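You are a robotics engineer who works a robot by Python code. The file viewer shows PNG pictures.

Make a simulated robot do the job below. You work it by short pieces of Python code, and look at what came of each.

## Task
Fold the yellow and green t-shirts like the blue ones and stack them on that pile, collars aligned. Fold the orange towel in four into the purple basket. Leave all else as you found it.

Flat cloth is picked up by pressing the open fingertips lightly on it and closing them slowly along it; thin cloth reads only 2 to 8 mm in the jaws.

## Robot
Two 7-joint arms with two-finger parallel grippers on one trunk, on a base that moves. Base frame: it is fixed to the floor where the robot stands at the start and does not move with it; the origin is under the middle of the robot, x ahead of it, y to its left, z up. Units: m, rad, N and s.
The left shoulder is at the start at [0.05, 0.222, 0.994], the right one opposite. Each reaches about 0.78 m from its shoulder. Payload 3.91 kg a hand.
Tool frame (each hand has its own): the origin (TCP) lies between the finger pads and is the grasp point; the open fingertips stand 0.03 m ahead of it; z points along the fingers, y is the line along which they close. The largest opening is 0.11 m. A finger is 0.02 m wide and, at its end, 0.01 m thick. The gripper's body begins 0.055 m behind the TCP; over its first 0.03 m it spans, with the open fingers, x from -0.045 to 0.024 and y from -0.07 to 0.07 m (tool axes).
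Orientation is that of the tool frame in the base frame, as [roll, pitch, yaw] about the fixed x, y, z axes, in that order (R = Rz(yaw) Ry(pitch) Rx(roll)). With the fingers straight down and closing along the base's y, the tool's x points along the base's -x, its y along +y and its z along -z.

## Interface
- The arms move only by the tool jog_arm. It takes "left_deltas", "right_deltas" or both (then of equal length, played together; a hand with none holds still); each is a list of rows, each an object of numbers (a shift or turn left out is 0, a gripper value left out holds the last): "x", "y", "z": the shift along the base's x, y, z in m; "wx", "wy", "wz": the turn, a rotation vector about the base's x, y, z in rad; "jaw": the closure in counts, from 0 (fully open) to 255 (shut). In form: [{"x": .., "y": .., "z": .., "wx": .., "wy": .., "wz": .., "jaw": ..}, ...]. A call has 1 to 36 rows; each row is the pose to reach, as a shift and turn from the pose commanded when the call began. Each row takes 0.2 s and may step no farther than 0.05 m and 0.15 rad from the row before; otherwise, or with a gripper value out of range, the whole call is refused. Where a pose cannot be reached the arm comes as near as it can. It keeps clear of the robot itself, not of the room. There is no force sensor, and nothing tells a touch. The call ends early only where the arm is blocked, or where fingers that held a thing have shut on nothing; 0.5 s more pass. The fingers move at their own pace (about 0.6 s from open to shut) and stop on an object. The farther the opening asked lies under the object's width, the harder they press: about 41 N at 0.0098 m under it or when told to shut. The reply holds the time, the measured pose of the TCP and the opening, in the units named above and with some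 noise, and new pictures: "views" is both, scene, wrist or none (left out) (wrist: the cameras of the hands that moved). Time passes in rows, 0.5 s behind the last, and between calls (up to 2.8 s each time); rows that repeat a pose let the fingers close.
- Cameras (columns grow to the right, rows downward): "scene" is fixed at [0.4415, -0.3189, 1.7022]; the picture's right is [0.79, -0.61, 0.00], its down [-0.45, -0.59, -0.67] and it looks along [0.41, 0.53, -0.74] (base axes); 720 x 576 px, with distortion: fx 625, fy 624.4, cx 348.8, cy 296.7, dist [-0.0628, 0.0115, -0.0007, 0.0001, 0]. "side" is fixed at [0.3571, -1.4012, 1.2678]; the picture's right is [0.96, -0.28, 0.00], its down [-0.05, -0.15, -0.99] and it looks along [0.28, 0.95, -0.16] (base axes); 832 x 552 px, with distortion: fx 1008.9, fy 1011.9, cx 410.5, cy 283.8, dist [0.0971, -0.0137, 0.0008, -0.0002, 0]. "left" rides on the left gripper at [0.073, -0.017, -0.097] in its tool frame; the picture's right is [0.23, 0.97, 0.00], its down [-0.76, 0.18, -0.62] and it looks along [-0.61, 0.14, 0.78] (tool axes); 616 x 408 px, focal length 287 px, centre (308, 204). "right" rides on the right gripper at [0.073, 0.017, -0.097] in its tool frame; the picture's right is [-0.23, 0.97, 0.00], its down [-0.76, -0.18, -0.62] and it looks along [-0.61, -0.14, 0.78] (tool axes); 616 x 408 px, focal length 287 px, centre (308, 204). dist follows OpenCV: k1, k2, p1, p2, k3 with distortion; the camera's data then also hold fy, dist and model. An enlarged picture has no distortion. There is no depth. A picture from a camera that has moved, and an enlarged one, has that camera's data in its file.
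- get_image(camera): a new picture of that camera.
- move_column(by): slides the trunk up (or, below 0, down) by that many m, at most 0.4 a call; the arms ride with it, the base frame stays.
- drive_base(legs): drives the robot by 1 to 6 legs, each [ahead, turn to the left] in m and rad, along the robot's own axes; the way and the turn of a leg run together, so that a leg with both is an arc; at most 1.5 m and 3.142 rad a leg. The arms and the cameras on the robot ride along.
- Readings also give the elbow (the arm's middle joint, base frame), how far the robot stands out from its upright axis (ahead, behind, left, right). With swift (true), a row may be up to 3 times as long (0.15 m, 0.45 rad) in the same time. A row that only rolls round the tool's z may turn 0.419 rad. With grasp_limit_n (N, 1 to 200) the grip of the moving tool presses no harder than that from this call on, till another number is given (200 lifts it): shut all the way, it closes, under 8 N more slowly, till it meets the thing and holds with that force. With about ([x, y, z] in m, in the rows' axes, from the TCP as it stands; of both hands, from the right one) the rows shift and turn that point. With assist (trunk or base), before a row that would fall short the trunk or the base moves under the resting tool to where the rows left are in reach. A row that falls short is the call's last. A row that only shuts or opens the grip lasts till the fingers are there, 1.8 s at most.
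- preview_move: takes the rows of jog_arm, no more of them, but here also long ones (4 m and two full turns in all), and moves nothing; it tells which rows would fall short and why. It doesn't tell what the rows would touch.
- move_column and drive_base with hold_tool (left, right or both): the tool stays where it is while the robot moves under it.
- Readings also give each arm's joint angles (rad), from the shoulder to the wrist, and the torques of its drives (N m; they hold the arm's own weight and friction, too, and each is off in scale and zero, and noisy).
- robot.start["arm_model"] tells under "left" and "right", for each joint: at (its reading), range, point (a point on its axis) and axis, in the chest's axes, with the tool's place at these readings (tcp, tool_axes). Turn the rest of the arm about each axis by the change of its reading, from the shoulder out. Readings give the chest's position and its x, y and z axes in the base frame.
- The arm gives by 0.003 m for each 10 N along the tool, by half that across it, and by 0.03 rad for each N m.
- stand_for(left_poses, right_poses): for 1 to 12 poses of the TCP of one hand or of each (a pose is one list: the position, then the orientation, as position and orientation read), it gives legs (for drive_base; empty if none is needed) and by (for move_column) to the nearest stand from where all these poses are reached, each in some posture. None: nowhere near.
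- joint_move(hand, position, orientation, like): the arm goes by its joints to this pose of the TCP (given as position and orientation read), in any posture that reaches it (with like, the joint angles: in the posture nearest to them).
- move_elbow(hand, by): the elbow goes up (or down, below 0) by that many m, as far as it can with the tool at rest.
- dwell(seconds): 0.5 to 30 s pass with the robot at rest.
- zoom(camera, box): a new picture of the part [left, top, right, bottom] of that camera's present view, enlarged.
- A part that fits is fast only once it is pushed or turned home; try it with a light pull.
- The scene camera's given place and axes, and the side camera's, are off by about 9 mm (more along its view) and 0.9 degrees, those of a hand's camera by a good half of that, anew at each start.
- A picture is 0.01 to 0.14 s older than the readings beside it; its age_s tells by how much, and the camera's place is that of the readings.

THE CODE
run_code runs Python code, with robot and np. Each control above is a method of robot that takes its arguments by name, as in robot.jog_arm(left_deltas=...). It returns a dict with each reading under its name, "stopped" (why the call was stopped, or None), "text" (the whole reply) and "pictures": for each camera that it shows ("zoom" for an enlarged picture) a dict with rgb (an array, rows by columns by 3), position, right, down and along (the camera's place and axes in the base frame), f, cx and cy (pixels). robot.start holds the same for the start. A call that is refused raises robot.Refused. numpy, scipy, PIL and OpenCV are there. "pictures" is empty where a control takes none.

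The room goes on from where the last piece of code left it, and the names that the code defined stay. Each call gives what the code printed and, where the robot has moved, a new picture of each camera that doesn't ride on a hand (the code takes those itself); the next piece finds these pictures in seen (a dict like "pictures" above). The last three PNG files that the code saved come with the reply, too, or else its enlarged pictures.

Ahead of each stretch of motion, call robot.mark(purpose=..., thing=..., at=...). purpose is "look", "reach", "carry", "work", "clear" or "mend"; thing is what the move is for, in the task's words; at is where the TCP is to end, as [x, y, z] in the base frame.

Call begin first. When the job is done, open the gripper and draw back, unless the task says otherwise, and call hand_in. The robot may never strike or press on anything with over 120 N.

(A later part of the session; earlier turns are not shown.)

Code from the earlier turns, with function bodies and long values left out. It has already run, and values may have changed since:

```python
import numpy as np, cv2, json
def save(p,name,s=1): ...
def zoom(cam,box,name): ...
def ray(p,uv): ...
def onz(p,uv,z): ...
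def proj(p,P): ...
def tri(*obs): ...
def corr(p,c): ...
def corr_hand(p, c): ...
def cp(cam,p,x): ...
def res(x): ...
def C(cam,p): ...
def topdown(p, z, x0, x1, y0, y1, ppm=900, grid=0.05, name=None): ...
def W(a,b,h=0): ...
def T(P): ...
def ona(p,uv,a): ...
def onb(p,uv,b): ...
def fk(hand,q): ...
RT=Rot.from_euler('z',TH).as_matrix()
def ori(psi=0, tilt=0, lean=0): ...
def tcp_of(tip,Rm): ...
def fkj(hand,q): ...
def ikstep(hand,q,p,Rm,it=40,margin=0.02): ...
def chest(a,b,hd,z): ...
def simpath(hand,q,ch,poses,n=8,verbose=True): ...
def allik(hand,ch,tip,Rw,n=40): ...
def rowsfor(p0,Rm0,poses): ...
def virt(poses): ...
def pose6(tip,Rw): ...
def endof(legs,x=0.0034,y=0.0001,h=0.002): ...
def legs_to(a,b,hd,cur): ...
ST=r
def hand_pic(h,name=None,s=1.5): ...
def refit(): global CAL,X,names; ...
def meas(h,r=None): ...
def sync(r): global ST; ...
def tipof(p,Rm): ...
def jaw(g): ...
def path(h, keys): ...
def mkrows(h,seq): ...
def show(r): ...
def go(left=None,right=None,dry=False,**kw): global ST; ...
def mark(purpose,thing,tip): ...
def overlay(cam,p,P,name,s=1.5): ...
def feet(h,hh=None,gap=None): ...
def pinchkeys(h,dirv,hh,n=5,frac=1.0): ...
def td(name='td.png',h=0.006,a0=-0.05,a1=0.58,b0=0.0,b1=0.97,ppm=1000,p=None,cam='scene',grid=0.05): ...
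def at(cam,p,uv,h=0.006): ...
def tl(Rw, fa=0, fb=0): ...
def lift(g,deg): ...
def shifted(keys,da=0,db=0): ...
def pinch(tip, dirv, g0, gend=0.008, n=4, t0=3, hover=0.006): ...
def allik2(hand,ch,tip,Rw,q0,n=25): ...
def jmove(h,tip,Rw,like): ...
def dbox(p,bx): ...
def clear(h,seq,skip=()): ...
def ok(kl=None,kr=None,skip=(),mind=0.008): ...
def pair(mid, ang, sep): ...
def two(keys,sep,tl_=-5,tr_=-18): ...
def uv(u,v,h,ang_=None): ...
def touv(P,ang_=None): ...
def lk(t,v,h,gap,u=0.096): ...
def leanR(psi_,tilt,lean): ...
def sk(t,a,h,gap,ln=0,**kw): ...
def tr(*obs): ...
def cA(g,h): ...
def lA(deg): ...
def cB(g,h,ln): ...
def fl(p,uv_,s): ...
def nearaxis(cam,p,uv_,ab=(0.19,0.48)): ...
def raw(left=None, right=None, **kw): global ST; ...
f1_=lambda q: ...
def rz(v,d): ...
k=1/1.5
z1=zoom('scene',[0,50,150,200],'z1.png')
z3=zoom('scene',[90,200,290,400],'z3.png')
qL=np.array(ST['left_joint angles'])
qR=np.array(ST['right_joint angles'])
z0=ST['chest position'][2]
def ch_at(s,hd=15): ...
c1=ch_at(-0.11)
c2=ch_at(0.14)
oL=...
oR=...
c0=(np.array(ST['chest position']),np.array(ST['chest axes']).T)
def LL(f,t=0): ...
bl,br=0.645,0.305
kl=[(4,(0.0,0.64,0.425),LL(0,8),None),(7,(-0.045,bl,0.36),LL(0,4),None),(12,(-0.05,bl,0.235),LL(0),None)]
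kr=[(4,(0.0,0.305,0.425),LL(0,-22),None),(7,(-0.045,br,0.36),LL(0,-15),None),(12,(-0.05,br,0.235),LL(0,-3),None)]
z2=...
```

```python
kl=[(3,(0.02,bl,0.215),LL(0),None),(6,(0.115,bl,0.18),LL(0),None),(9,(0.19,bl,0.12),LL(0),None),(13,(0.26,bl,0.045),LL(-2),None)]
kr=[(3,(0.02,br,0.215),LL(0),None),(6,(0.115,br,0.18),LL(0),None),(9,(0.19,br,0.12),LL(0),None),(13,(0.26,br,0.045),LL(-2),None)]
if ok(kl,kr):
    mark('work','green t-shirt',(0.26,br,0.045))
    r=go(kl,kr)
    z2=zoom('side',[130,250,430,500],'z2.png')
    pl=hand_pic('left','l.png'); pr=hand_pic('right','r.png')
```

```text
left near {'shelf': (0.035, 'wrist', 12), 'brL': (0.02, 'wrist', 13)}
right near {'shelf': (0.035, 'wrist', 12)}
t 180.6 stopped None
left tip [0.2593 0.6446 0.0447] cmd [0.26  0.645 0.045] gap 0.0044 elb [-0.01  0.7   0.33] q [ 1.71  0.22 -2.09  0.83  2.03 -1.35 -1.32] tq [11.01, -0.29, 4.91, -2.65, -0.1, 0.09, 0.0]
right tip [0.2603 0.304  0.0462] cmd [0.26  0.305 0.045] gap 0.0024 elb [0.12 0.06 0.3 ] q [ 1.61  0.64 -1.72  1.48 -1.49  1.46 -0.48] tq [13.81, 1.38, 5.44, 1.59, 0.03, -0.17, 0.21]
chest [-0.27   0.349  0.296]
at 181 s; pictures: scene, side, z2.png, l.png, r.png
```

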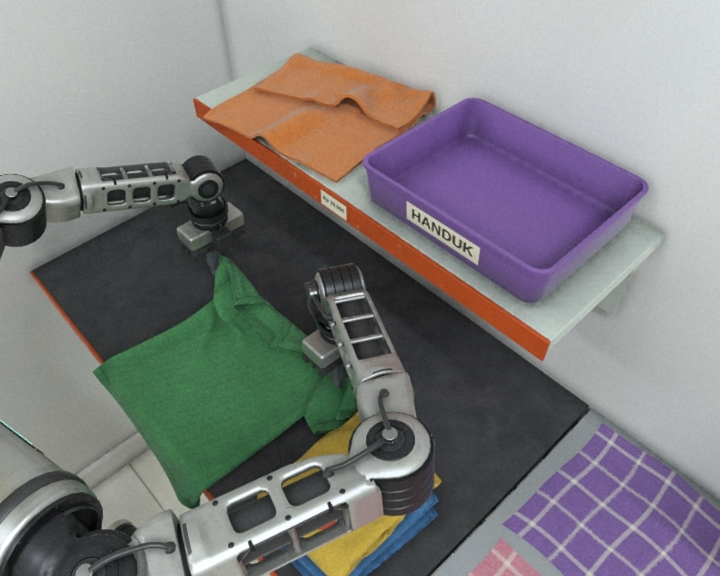

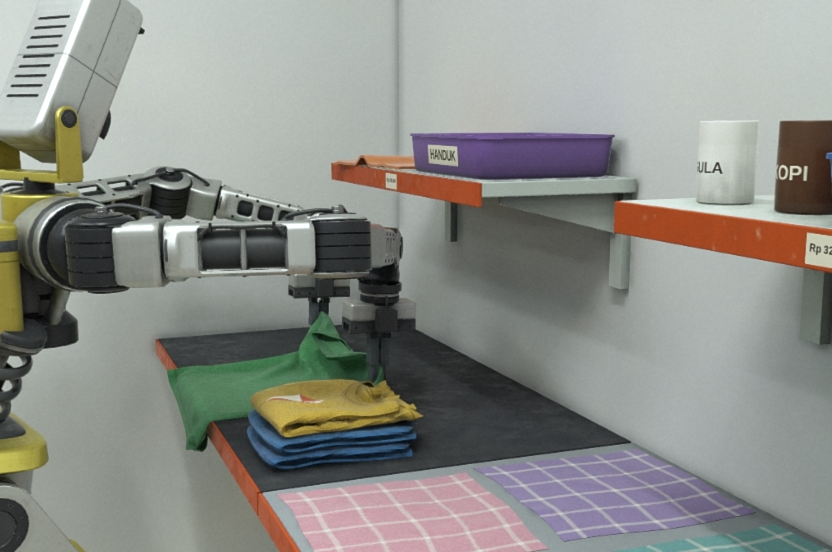

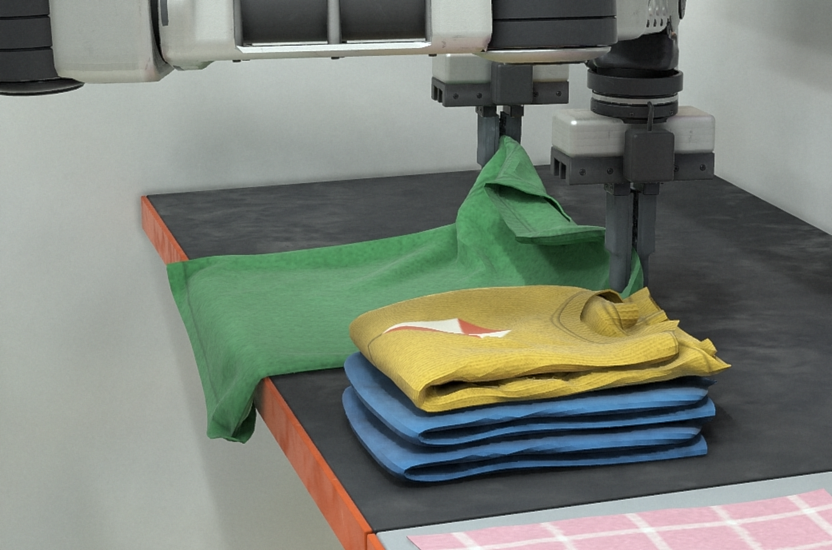

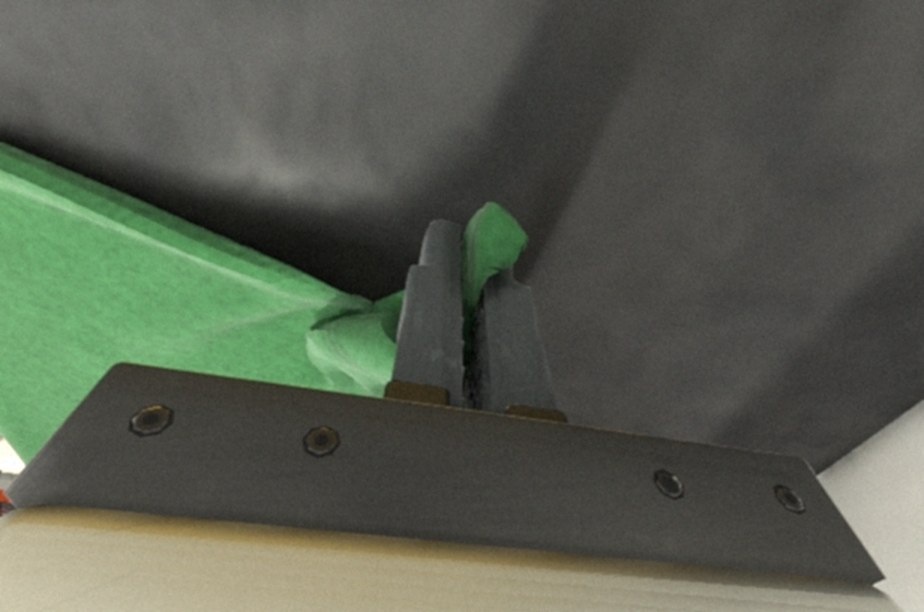

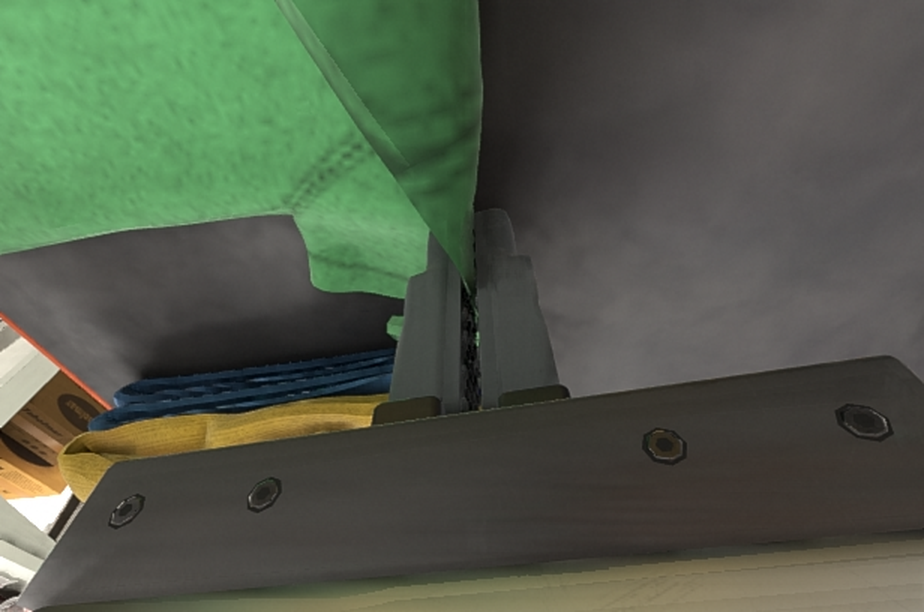

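```python
td('td.png',h=0.008,a0=-0.1,a1=0.56,b0=0.1,b1=0.9,ppm=1100)
z1=zoom('scene',[170,220,350,380],'z1.png')
z3=zoom('side',[270,290,400,390],'z3.png')
```

```text
at 181 s; pictures: td.png, z1.png, z3.png
```

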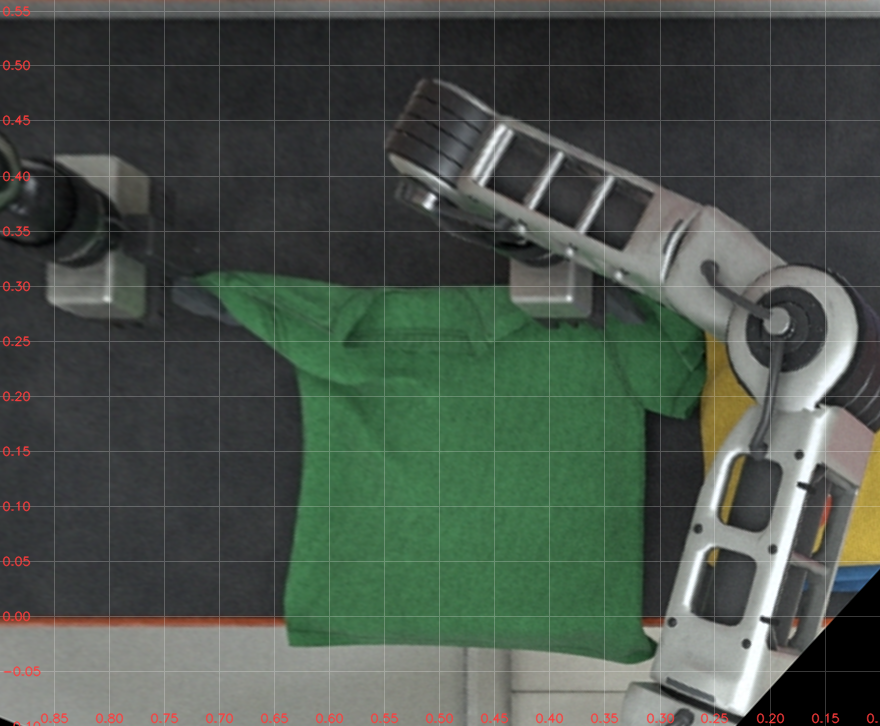

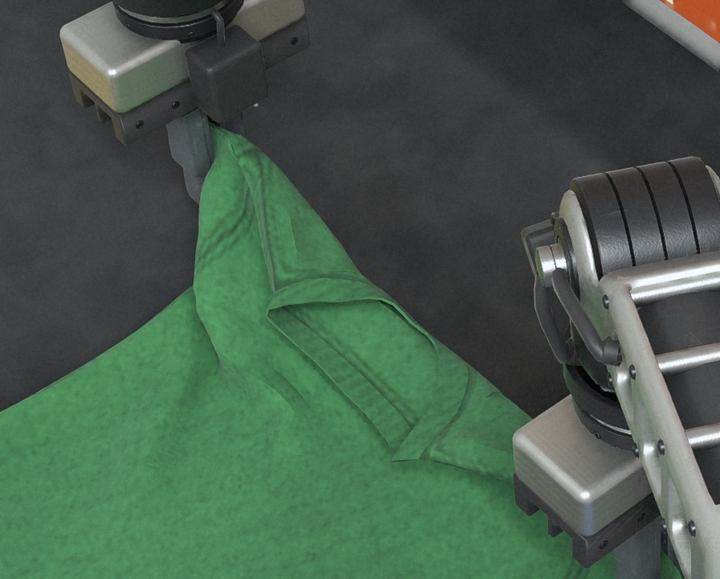

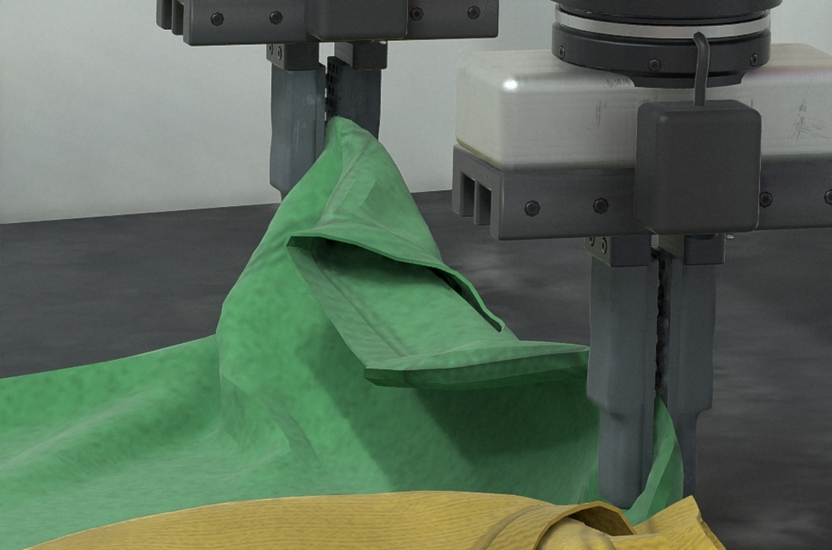

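```python
kl=[(4,(0.30,bl,0.03),LL(8),None),(8,(0.335,bl,0.014),LL(14),None)]
kr=[(4,(0.32,br,0.028),LL(0),None),(8,(0.37,br,0.012),LL(2),None)]
if ok(kl,kr):
    mark('work','green t-shirt',(0.37,br,0.012))
    r=go(kl,kr)
    td('td.png',h=0.008,a0=-0.1,a1=0.56,b0=0.1,b1=0.9,ppm=1100)
    z2=zoom('side',[150,280,450,480],'z2.png')
    pl=hand_pic('left','l.png')
```

```text
left near {'brL': (0.021, 'wrist', 1)}
t 183.5 stopped None
left tip [0.3345 0.6446 0.0144] cmd [0.335 0.645 0.014] gap 0.0044 elb [0.   0.68 0.3 ] q [ 1.6   0.13 -2.07  0.64  1.95 -1.06 -1.37] tq [11.55, -0.54, 4.05, -2.7, -0.1, 0.29, 0.02]
right tip [0.3703 0.3037 0.0136] cmd [0.37  0.305 0.012] gap 0.0024 elb [0.13 0.14 0.28] q [ 1.51  0.37 -1.71  0.82 -1.52  1.4  -0.86] tq [16.63, 1.8, 3.72, 1.17, -0.03, -0.26, 0.22]
chest [-0.269  0.349  0.297]
at 184 s; pictures: scene, side, td.png, z2.png, l.png
```

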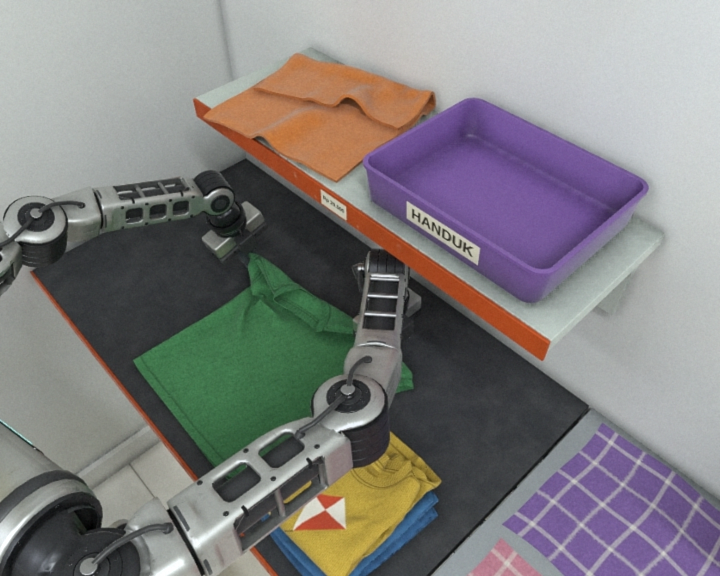

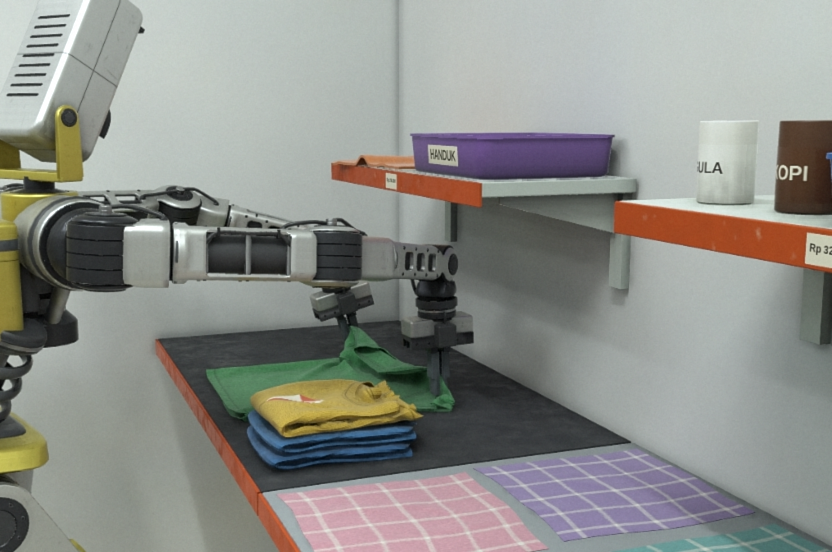

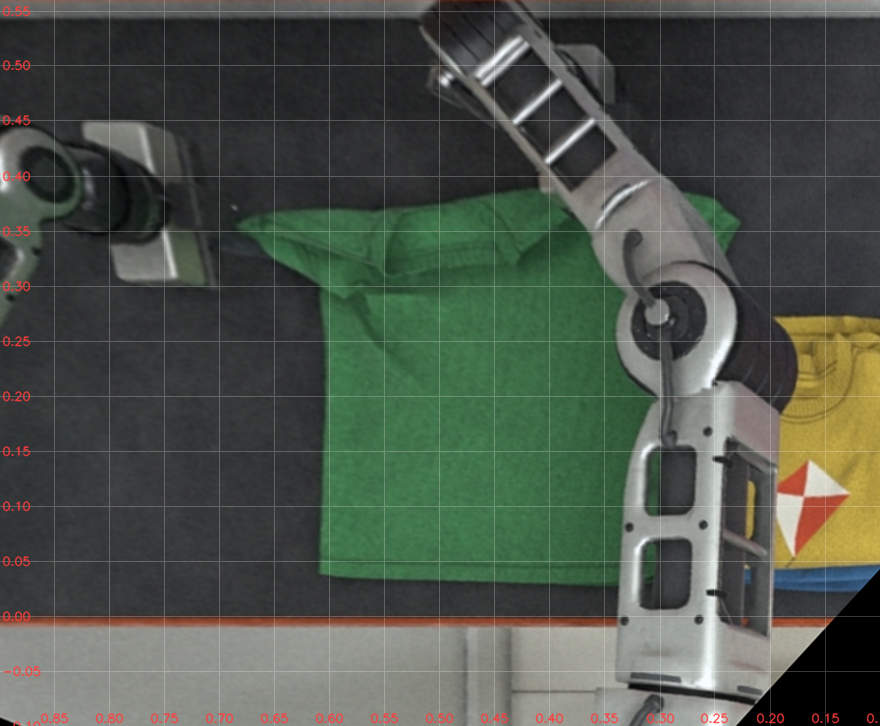

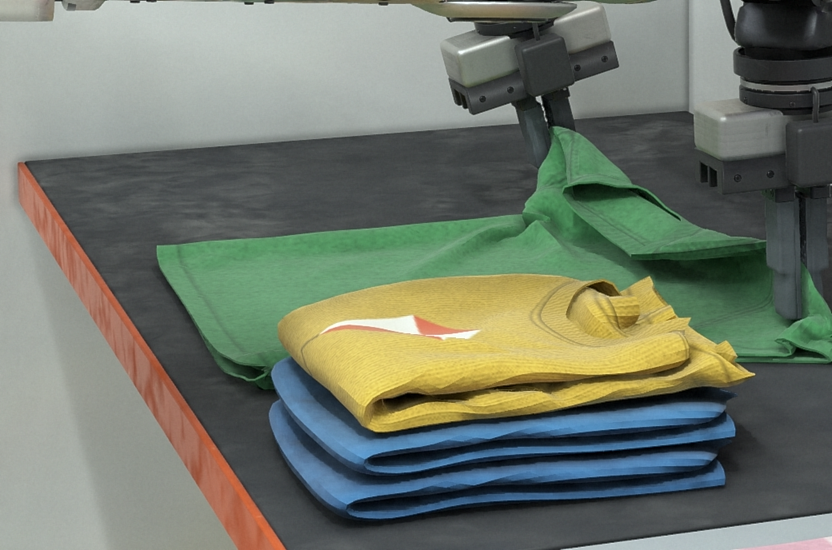

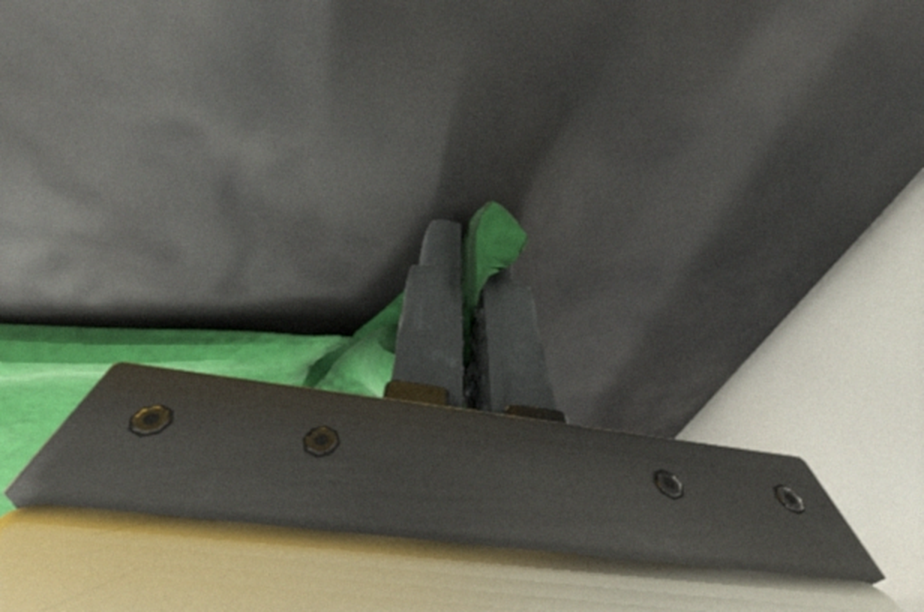

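```python
kl=[(2,(0.35,bl,0.018),LL(19),0.035),(5,(0.385,bl,0.024),LL(29),None),(7,(0.41,bl,0.027),LL(35),None),(9,(0.40,0.63,0.075),LL(33),0.02),(12,(0.30,0.58,0.085),LL(18),0.0)]
kr=[(2,(0.385,br,0.0135),LL(7),0.035),(5,(0.42,br,0.016),LL(15),None),(7,(0.44,br,0.019),LL(20),None),(9,(0.425,0.315,0.07),LL(18),0.02),(12,(0.30,0.36,0.085),LL(15),0.0)]
if ok(kl,kr):
    mark('clear','green t-shirt',(0.30,0.36,0.085))
    r=go(kl,kr)
    td('td.png',h=0.008,a0=-0.1,a1=0.56,b0=0.1,b1=0.9,ppm=1100)
    z2=zoom('side',[250,300,500,440],'z2.png')
    pl=hand_pic('left','l.png')
```

```text
right step 0.060 rot 0.047
left near {'shelf': (0.027, 'wrist', 11), 'brL': (0.006, 'wrist', 10)}
right near {'shelf': (0.005, 'wrist', 11), 'basket': (0.037, 'wrist', 11)}
at 184 s; pictures: scene, side
```

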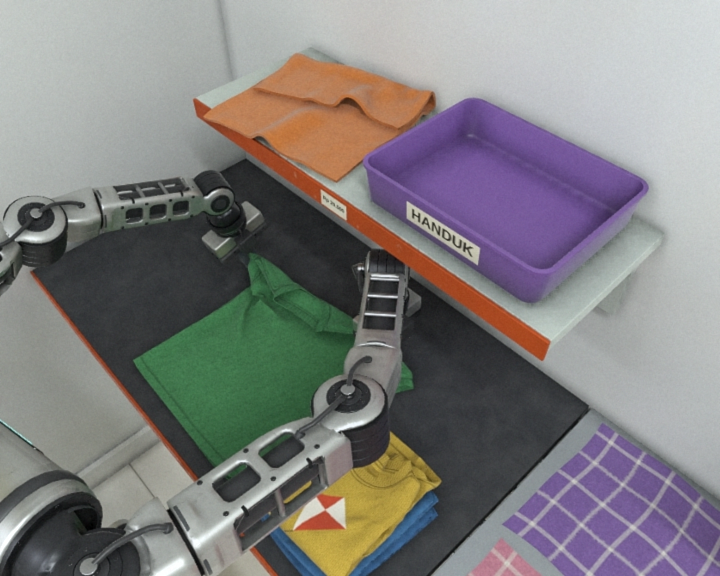

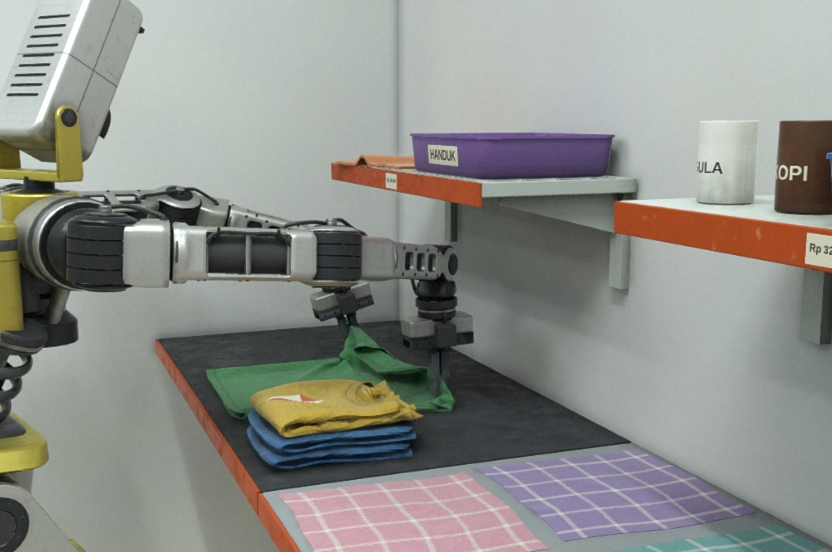

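```python
kl=[(2,(0.35,bl,0.018),LL(19),0.035),(5,(0.385,bl,0.024),LL(29),None),(7,(0.41,bl,0.027),LL(35),None),(9,(0.40,0.64,0.068),LL(37),0.02),(12,(0.30,0.59,0.07),LL(33),0.0),(16,(0.17,0.53,0.07),LL(20),0.0)]
kr=[(2,(0.385,br,0.0135),LL(7),0.035),(5,(0.42,br,0.016),LL(15),None),(7,(0.44,br,0.019),LL(20),None),(9,(0.425,0.31,0.058),LL(24),0.02),(12,(0.31,0.33,0.062),LL(26),0.0),(16,(0.18,0.35,0.07),LL(15,-12),0.0)]
if ok(kl,kr):
    mark('clear','green t-shirt',(0.18,0.35,0.07))
    r=go(kl,kr)
    td('td.png',h=0.008,a0=-0.1,a1=0.56,b0=0.1,b1=0.9,ppm=1100)
    z2=zoom('side',[250,300,500,440],'z2.png')
    pl=hand_pic('left','l.png')
```

```text
left near {'brL': (0.032, 'wrist', 9)}
right near {'shelf': (0.039, 'fore', 9)}
t 187.8 stopped None
left tip [0.17   0.5304 0.0699] cmd [0.17 0.53 0.07] gap 0.0 elb [-0.05  0.75  0.4 ] q [ 1.98  0.41 -2.12  1.89  1.47 -0.96 -0.34] tq [8.04, -1.06, 7.63, -1.87, -0.14, 0.06, 0.0]
right tip [0.1801 0.3482 0.0712] cmd [0.18 0.35 0.07] gap 0.0 elb [0.1  0.02 0.32] q [ 1.7   0.78 -1.78  2.09 -1.82  1.22  0.04] tq [11.11, 0.76, 5.9, 1.34, -0.1, -0.32, 0.27]
chest [-0.269  0.349  0.297]
at 188 s; pictures: scene, side, td.png, z2.png, l.png
```

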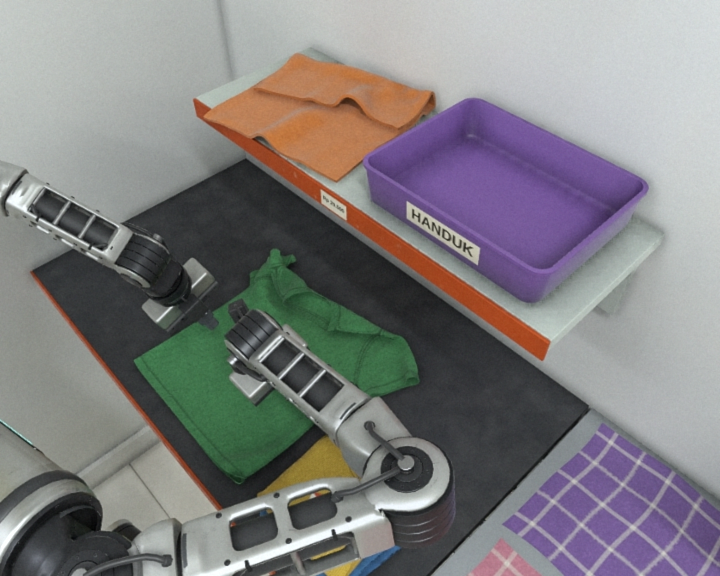

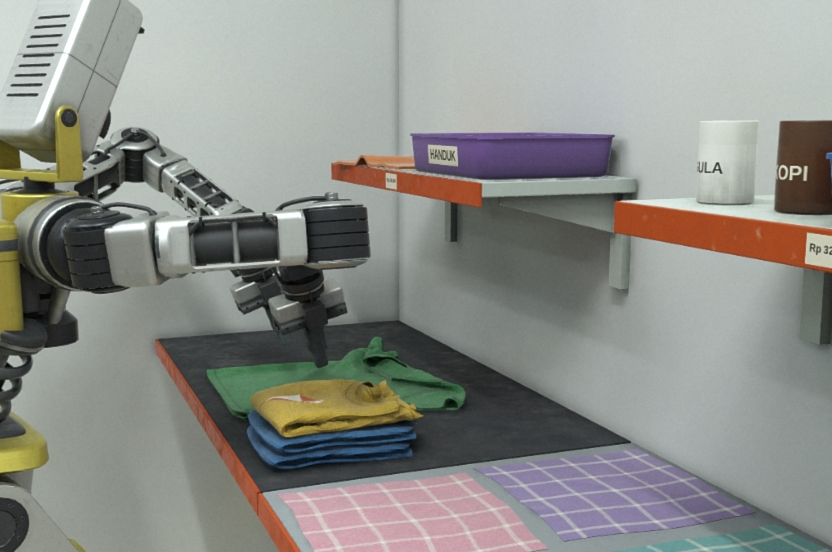

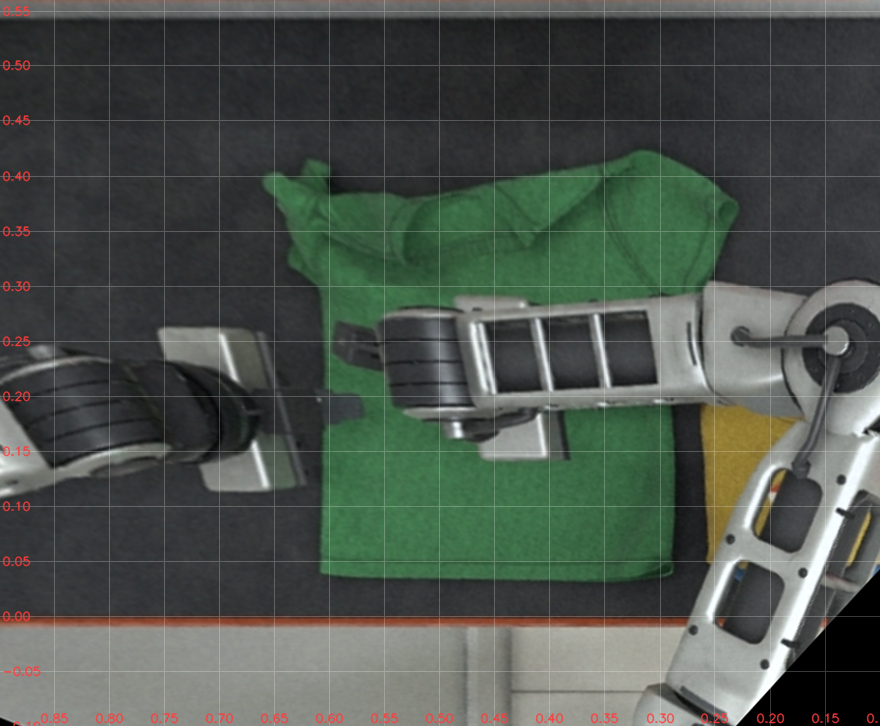

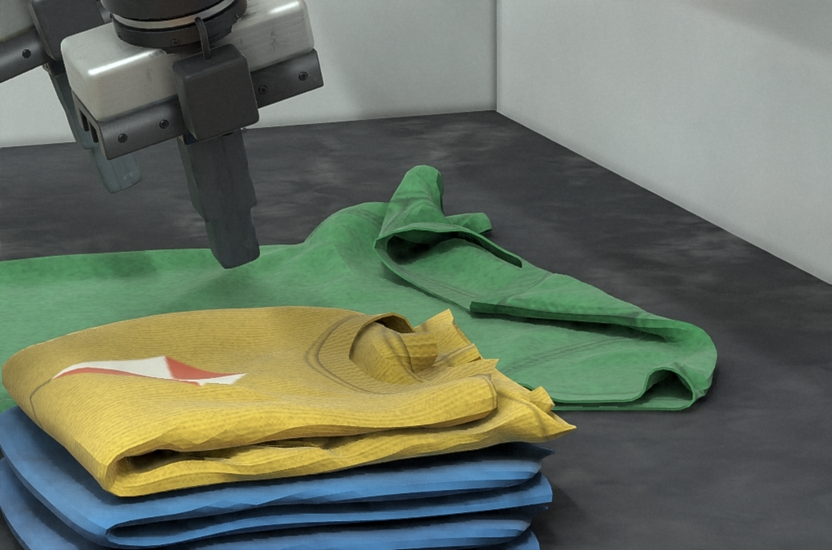

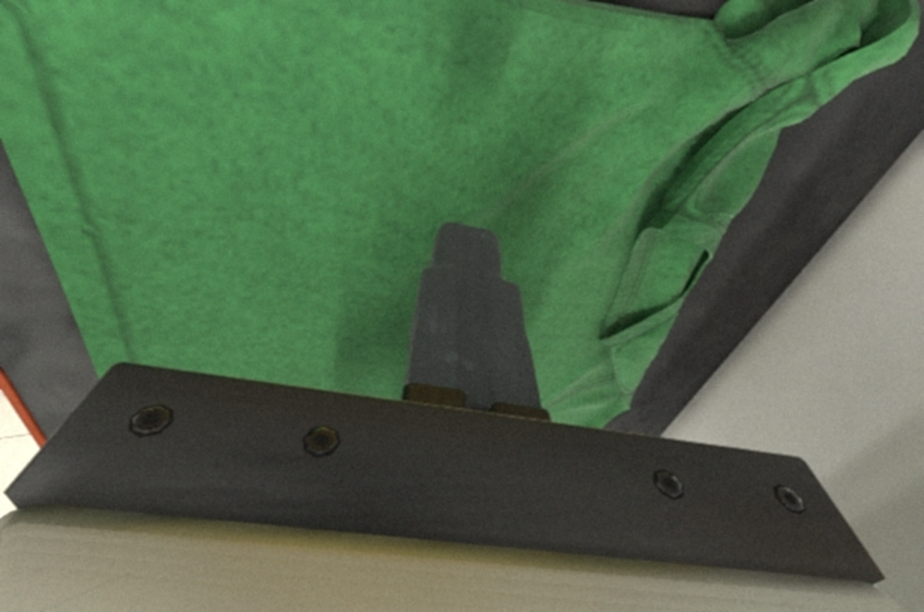

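```python
mark('reach','green t-shirt',(0.29,0.38,0.07))
r=robot.drive_base(legs=[[0.11,0.0]]); sync(r); show(r)
print(np.degrees(np.arctan2(*(RT.T@np.array(r['chest axes'])[0])[1::-1])))
pl=hand_pic('left','l.png'); pr=hand_pic('right','r.png')
z1=zoom('scene',[220,220,360,340],'z1.png')
```

```text
t 189.2 stopped None
left tip [0.2749 0.5576 0.0693] cmd [0.2749 0.5576 0.0693] gap 0.0 elb [0.05 0.77 0.4 ] q [ 1.98  0.41 -2.12  1.88  1.47 -0.97 -0.35] tq [8.39, -0.15, 7.33, -1.94, -0.28, 0.07, 0.06]
right tip [0.2856 0.3766 0.071 ] cmd [0.2856 0.3766 0.071 ] gap 0.0 elb [0.21 0.05 0.32] q [ 1.7   0.78 -1.78  2.09 -1.82  1.22  0.04] tq [11.55, 0.61, 5.23, 1.1, -0.09, -0.22, 0.24]
chest [-0.164  0.377  0.297]
15.061223245319697
at 189 s; pictures: scene, side, l.png, r.png, z1.png
```

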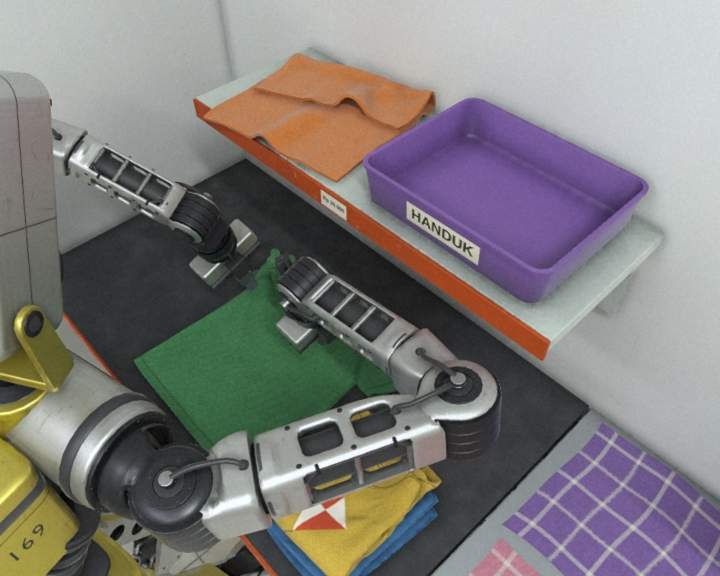

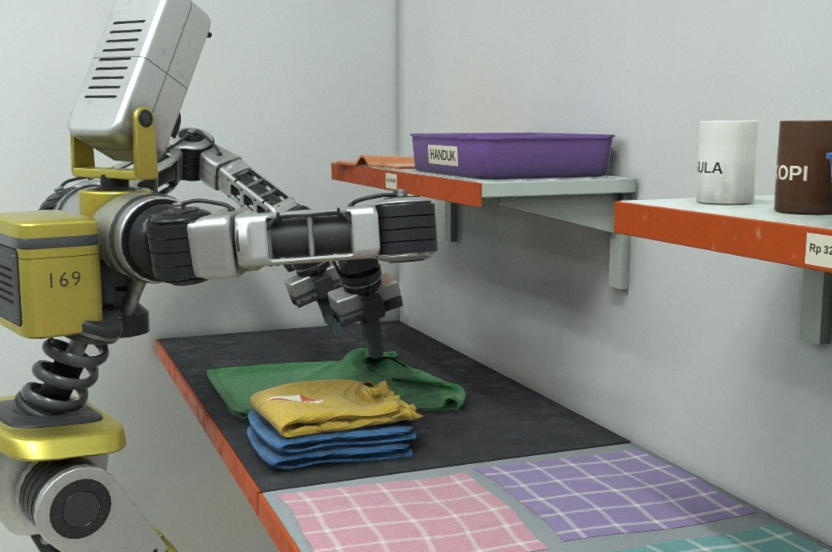

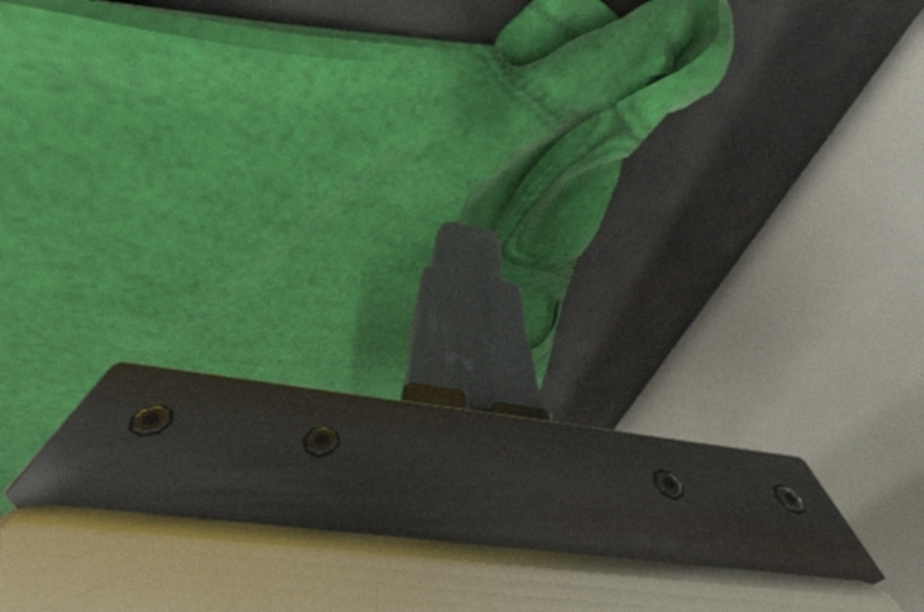

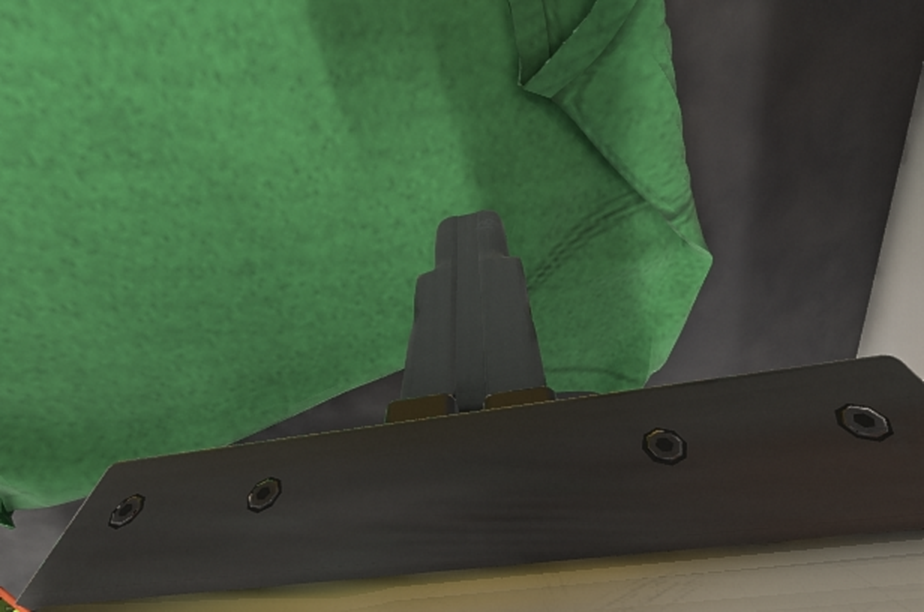

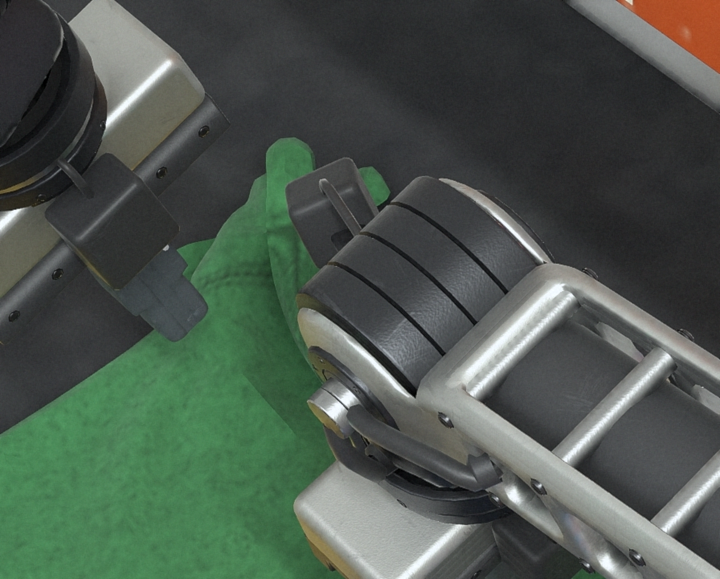

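```python
print('colR',tr(('right',pr,(520*k,88*k)),('side',z2,(472,306))))
print('colL',tr(('left',pl,(500*k,262*k)),('side',z2,(376,245))))
print('peak',tr(('left',pl,(725*k,30*k)),('side',z2,(422,168))),tr(('scene',z1,(288,142)),('side',z2,(422,168))))
print('seamL',tr(('left',pl,(500*k,65*k)),('scene',z1,(195,278))))
print('seamtopL',tr(('left',pl,(625*k,125*k)),('scene',z1,(285,268))))
kl=[(3,(0.27,0.54,0.028),LL(18,-3),0.0),(5,(0.305,0.54,0.017),None,None),(9,(0.39,0.54,0.016),None,None),(13,(0.47,0.54,0.016),LL(28,-3),None),(15,(0.475,0.54,0.055),LL(32,-3),None)]
kr=[(3,(0.295,0.395,0.025),LL(16,-16),0.0),(5,(0.325,0.395,0.018),None,None),(9,(0.40,0.395,0.018),None,None),(13,(0.48,0.395,0.018),LL(24,-16),None),(15,(0.48,0.395,0.055),LL(28,-16),None)]
print(ok(kl,kr))
```

```text
colR (array([0.328, 0.413, 0.015]), [0.0001, 0.0001])
colL (array([0.315, 0.524, 0.027]), [0.0036, 0.0036])
peak (array([0.377, 0.635, 0.039]), [0.002, 0.002]) (array([0.376, 0.623, 0.043]), [0.0017, 0.0017])
seamL (array([0.306, 0.606, 0.019]), [0.0083, 0.0083])
seamtopL (array([0.352, 0.592, 0.022]), [0.0082, 0.0082])
left near {'brL': (0.034, 'fore', 15)}
right near {'shelf': (0.017, 'elbow', 15), 'brR': (0.034, 'elbow', 15), 'back': (0.036, 'body', 13)}
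True
at 189 s; pictures: scene, side
```

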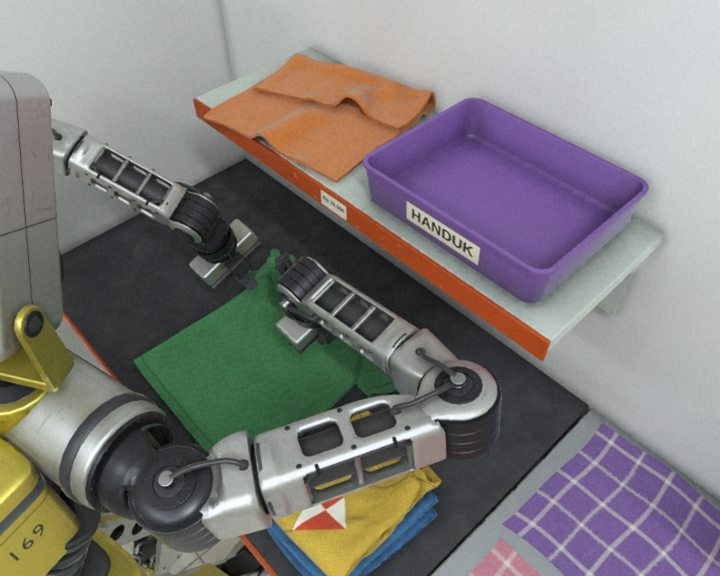

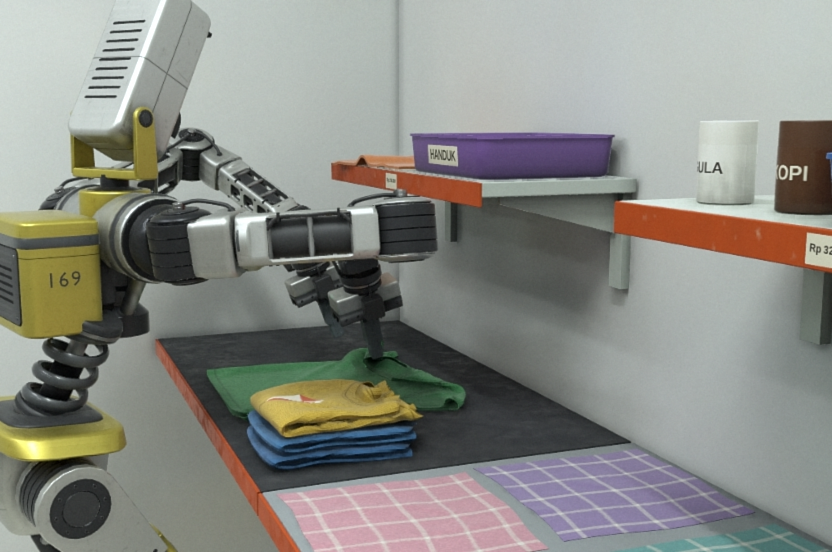

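```python
kl=[(3,(0.27,0.545,0.028),LL(14,-3),0.0),(5,(0.30,0.545,0.015),LL(12,-3),None),(9,(0.385,0.545,0.014),LL(13,-3),None),(13,(0.465,0.545,0.016),LL(25,-3),None),(15,(0.47,0.545,0.052),LL(30,-3),None)]
kr=[(3,(0.295,0.40,0.025),LL(7,-15),0.0),(5,(0.318,0.40,0.0122),LL(3,-15),None),(9,(0.40,0.40,0.0122),LL(3,-15),None),(13,(0.475,0.40,0.0145),LL(15,-15),None),(15,(0.475,0.40,0.048),LL(22,-15),None)]
if ok(kl,kr):
    mark('work','green t-shirt',(0.475,0.40,0.048))
    r=go(kl,kr)
    td('td.png',h=0.008,a0=-0.1,a1=0.56,b0=0.1,b1=0.9,ppm=1100)
    z2=zoom('side',[300,300,530,440],'z2.png')
    pl=hand_pic('left','l.png'); pr=hand_pic('right','r.png')
```

```text
left near {'brL': (0.03, 'fore', 15)}
right near {'shelf': (0.015, 'elbow', 15), 'brR': (0.035, 'elbow', 7), 'back': (0.028, 'body', 13)}
t 193.1 stopped None
left tip [0.47   0.545  0.0517] cmd [0.47  0.545 0.052] gap 0.0 elb [0.12 0.67 0.32] q [ 1.7   0.   -2.08  0.93  1.58 -0.87 -0.78] tq [10.69, -0.03, 5.92, -3.07, -0.26, 0.18, -0.02]
right tip [0.4749 0.4001 0.0483] cmd [0.475 0.4   0.048] gap 0.0 elb [0.23 0.11 0.3 ] q [ 1.58  0.55 -1.77  1.33 -1.73  0.97 -0.5 ] tq [15.48, 0.39, 5.54, 0.6, -0.04, -0.43, 0.19]
chest [-0.164  0.377  0.298]
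at 193 s; pictures: scene, side, z2.png, l.png, r.png
```

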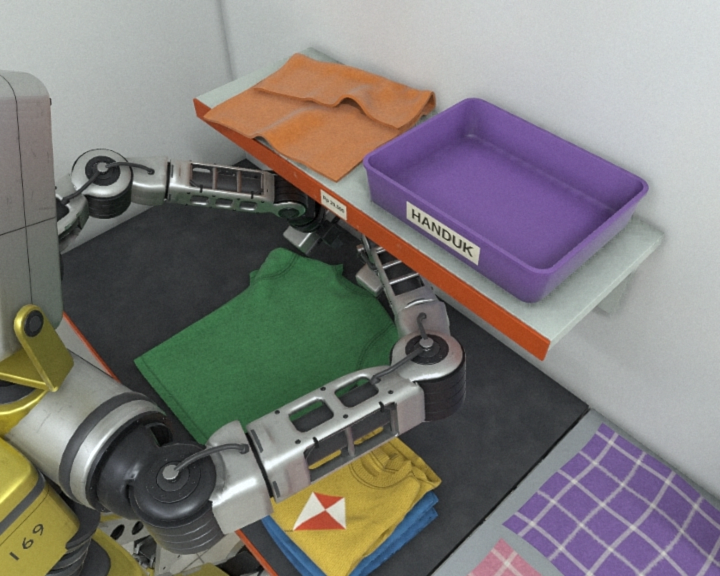

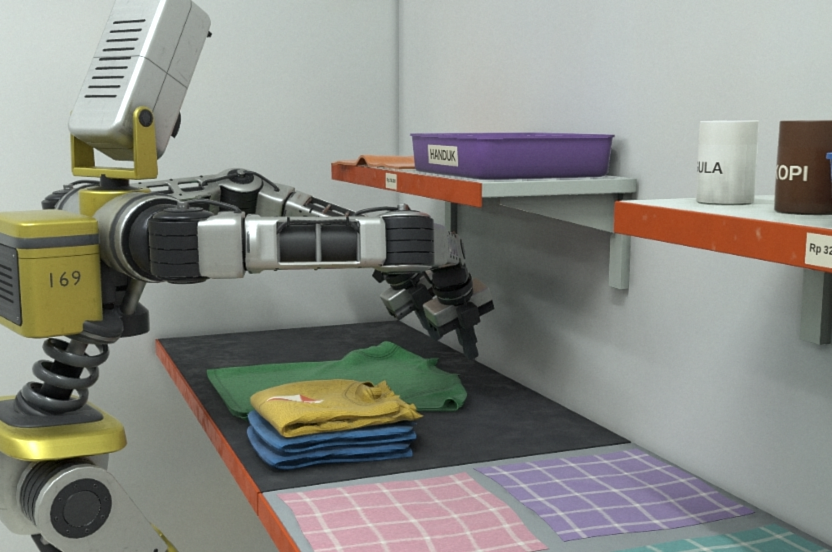

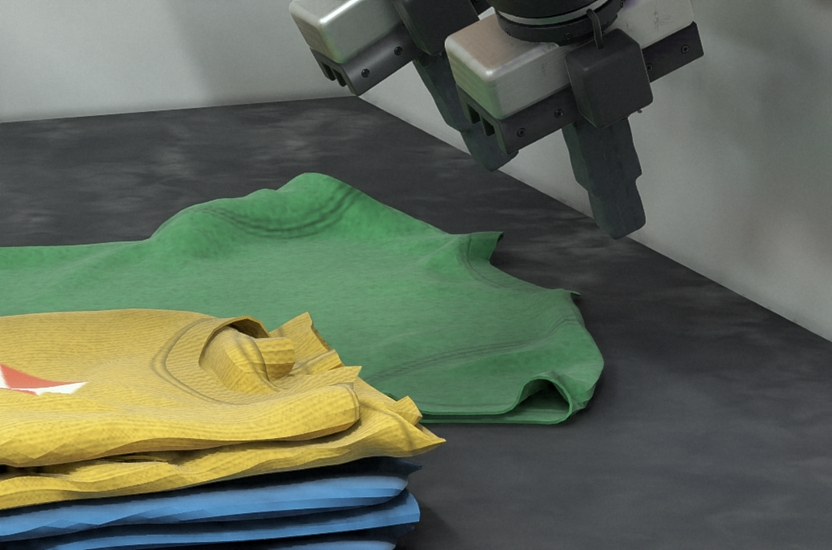

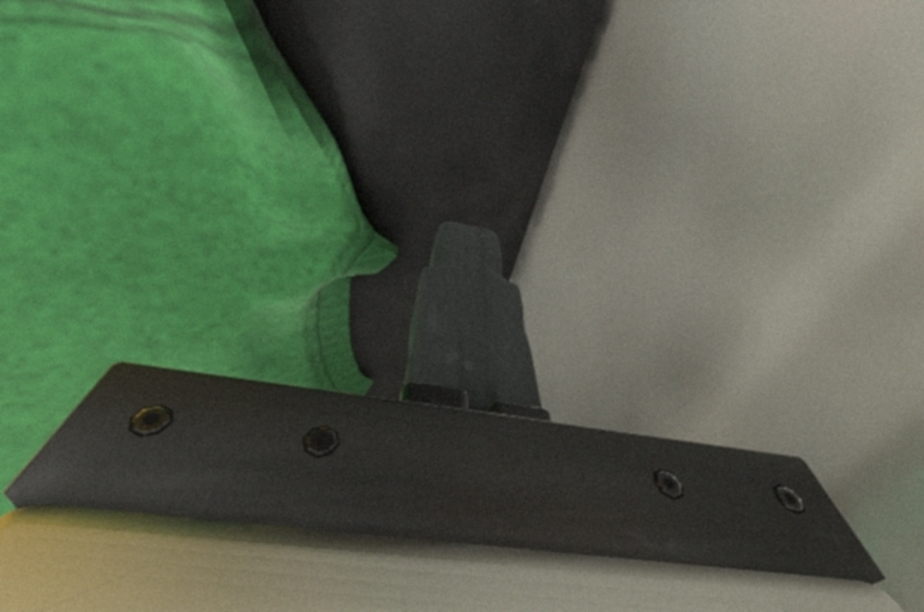

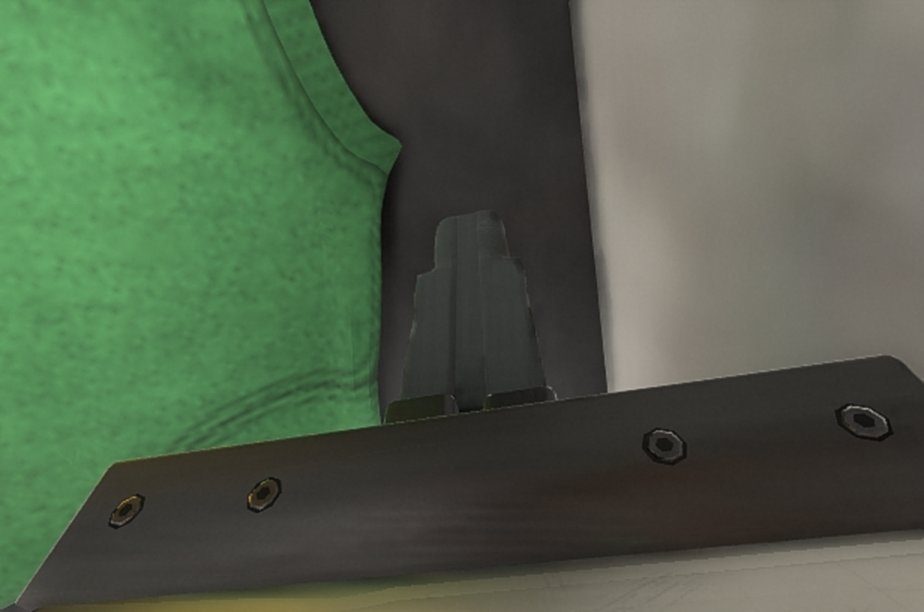

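```python
td('td.png',h=0.008,a0=-0.02,a1=0.56,b0=0.15,b1=0.8,ppm=1400)
z1=zoom('scene',[225,225,345,325],'z1.png')
z3=zoom('side',[320,315,450,400],'z3.png')
```

```text
at 193 s; pictures: td.png, z1.png, z3.png
```

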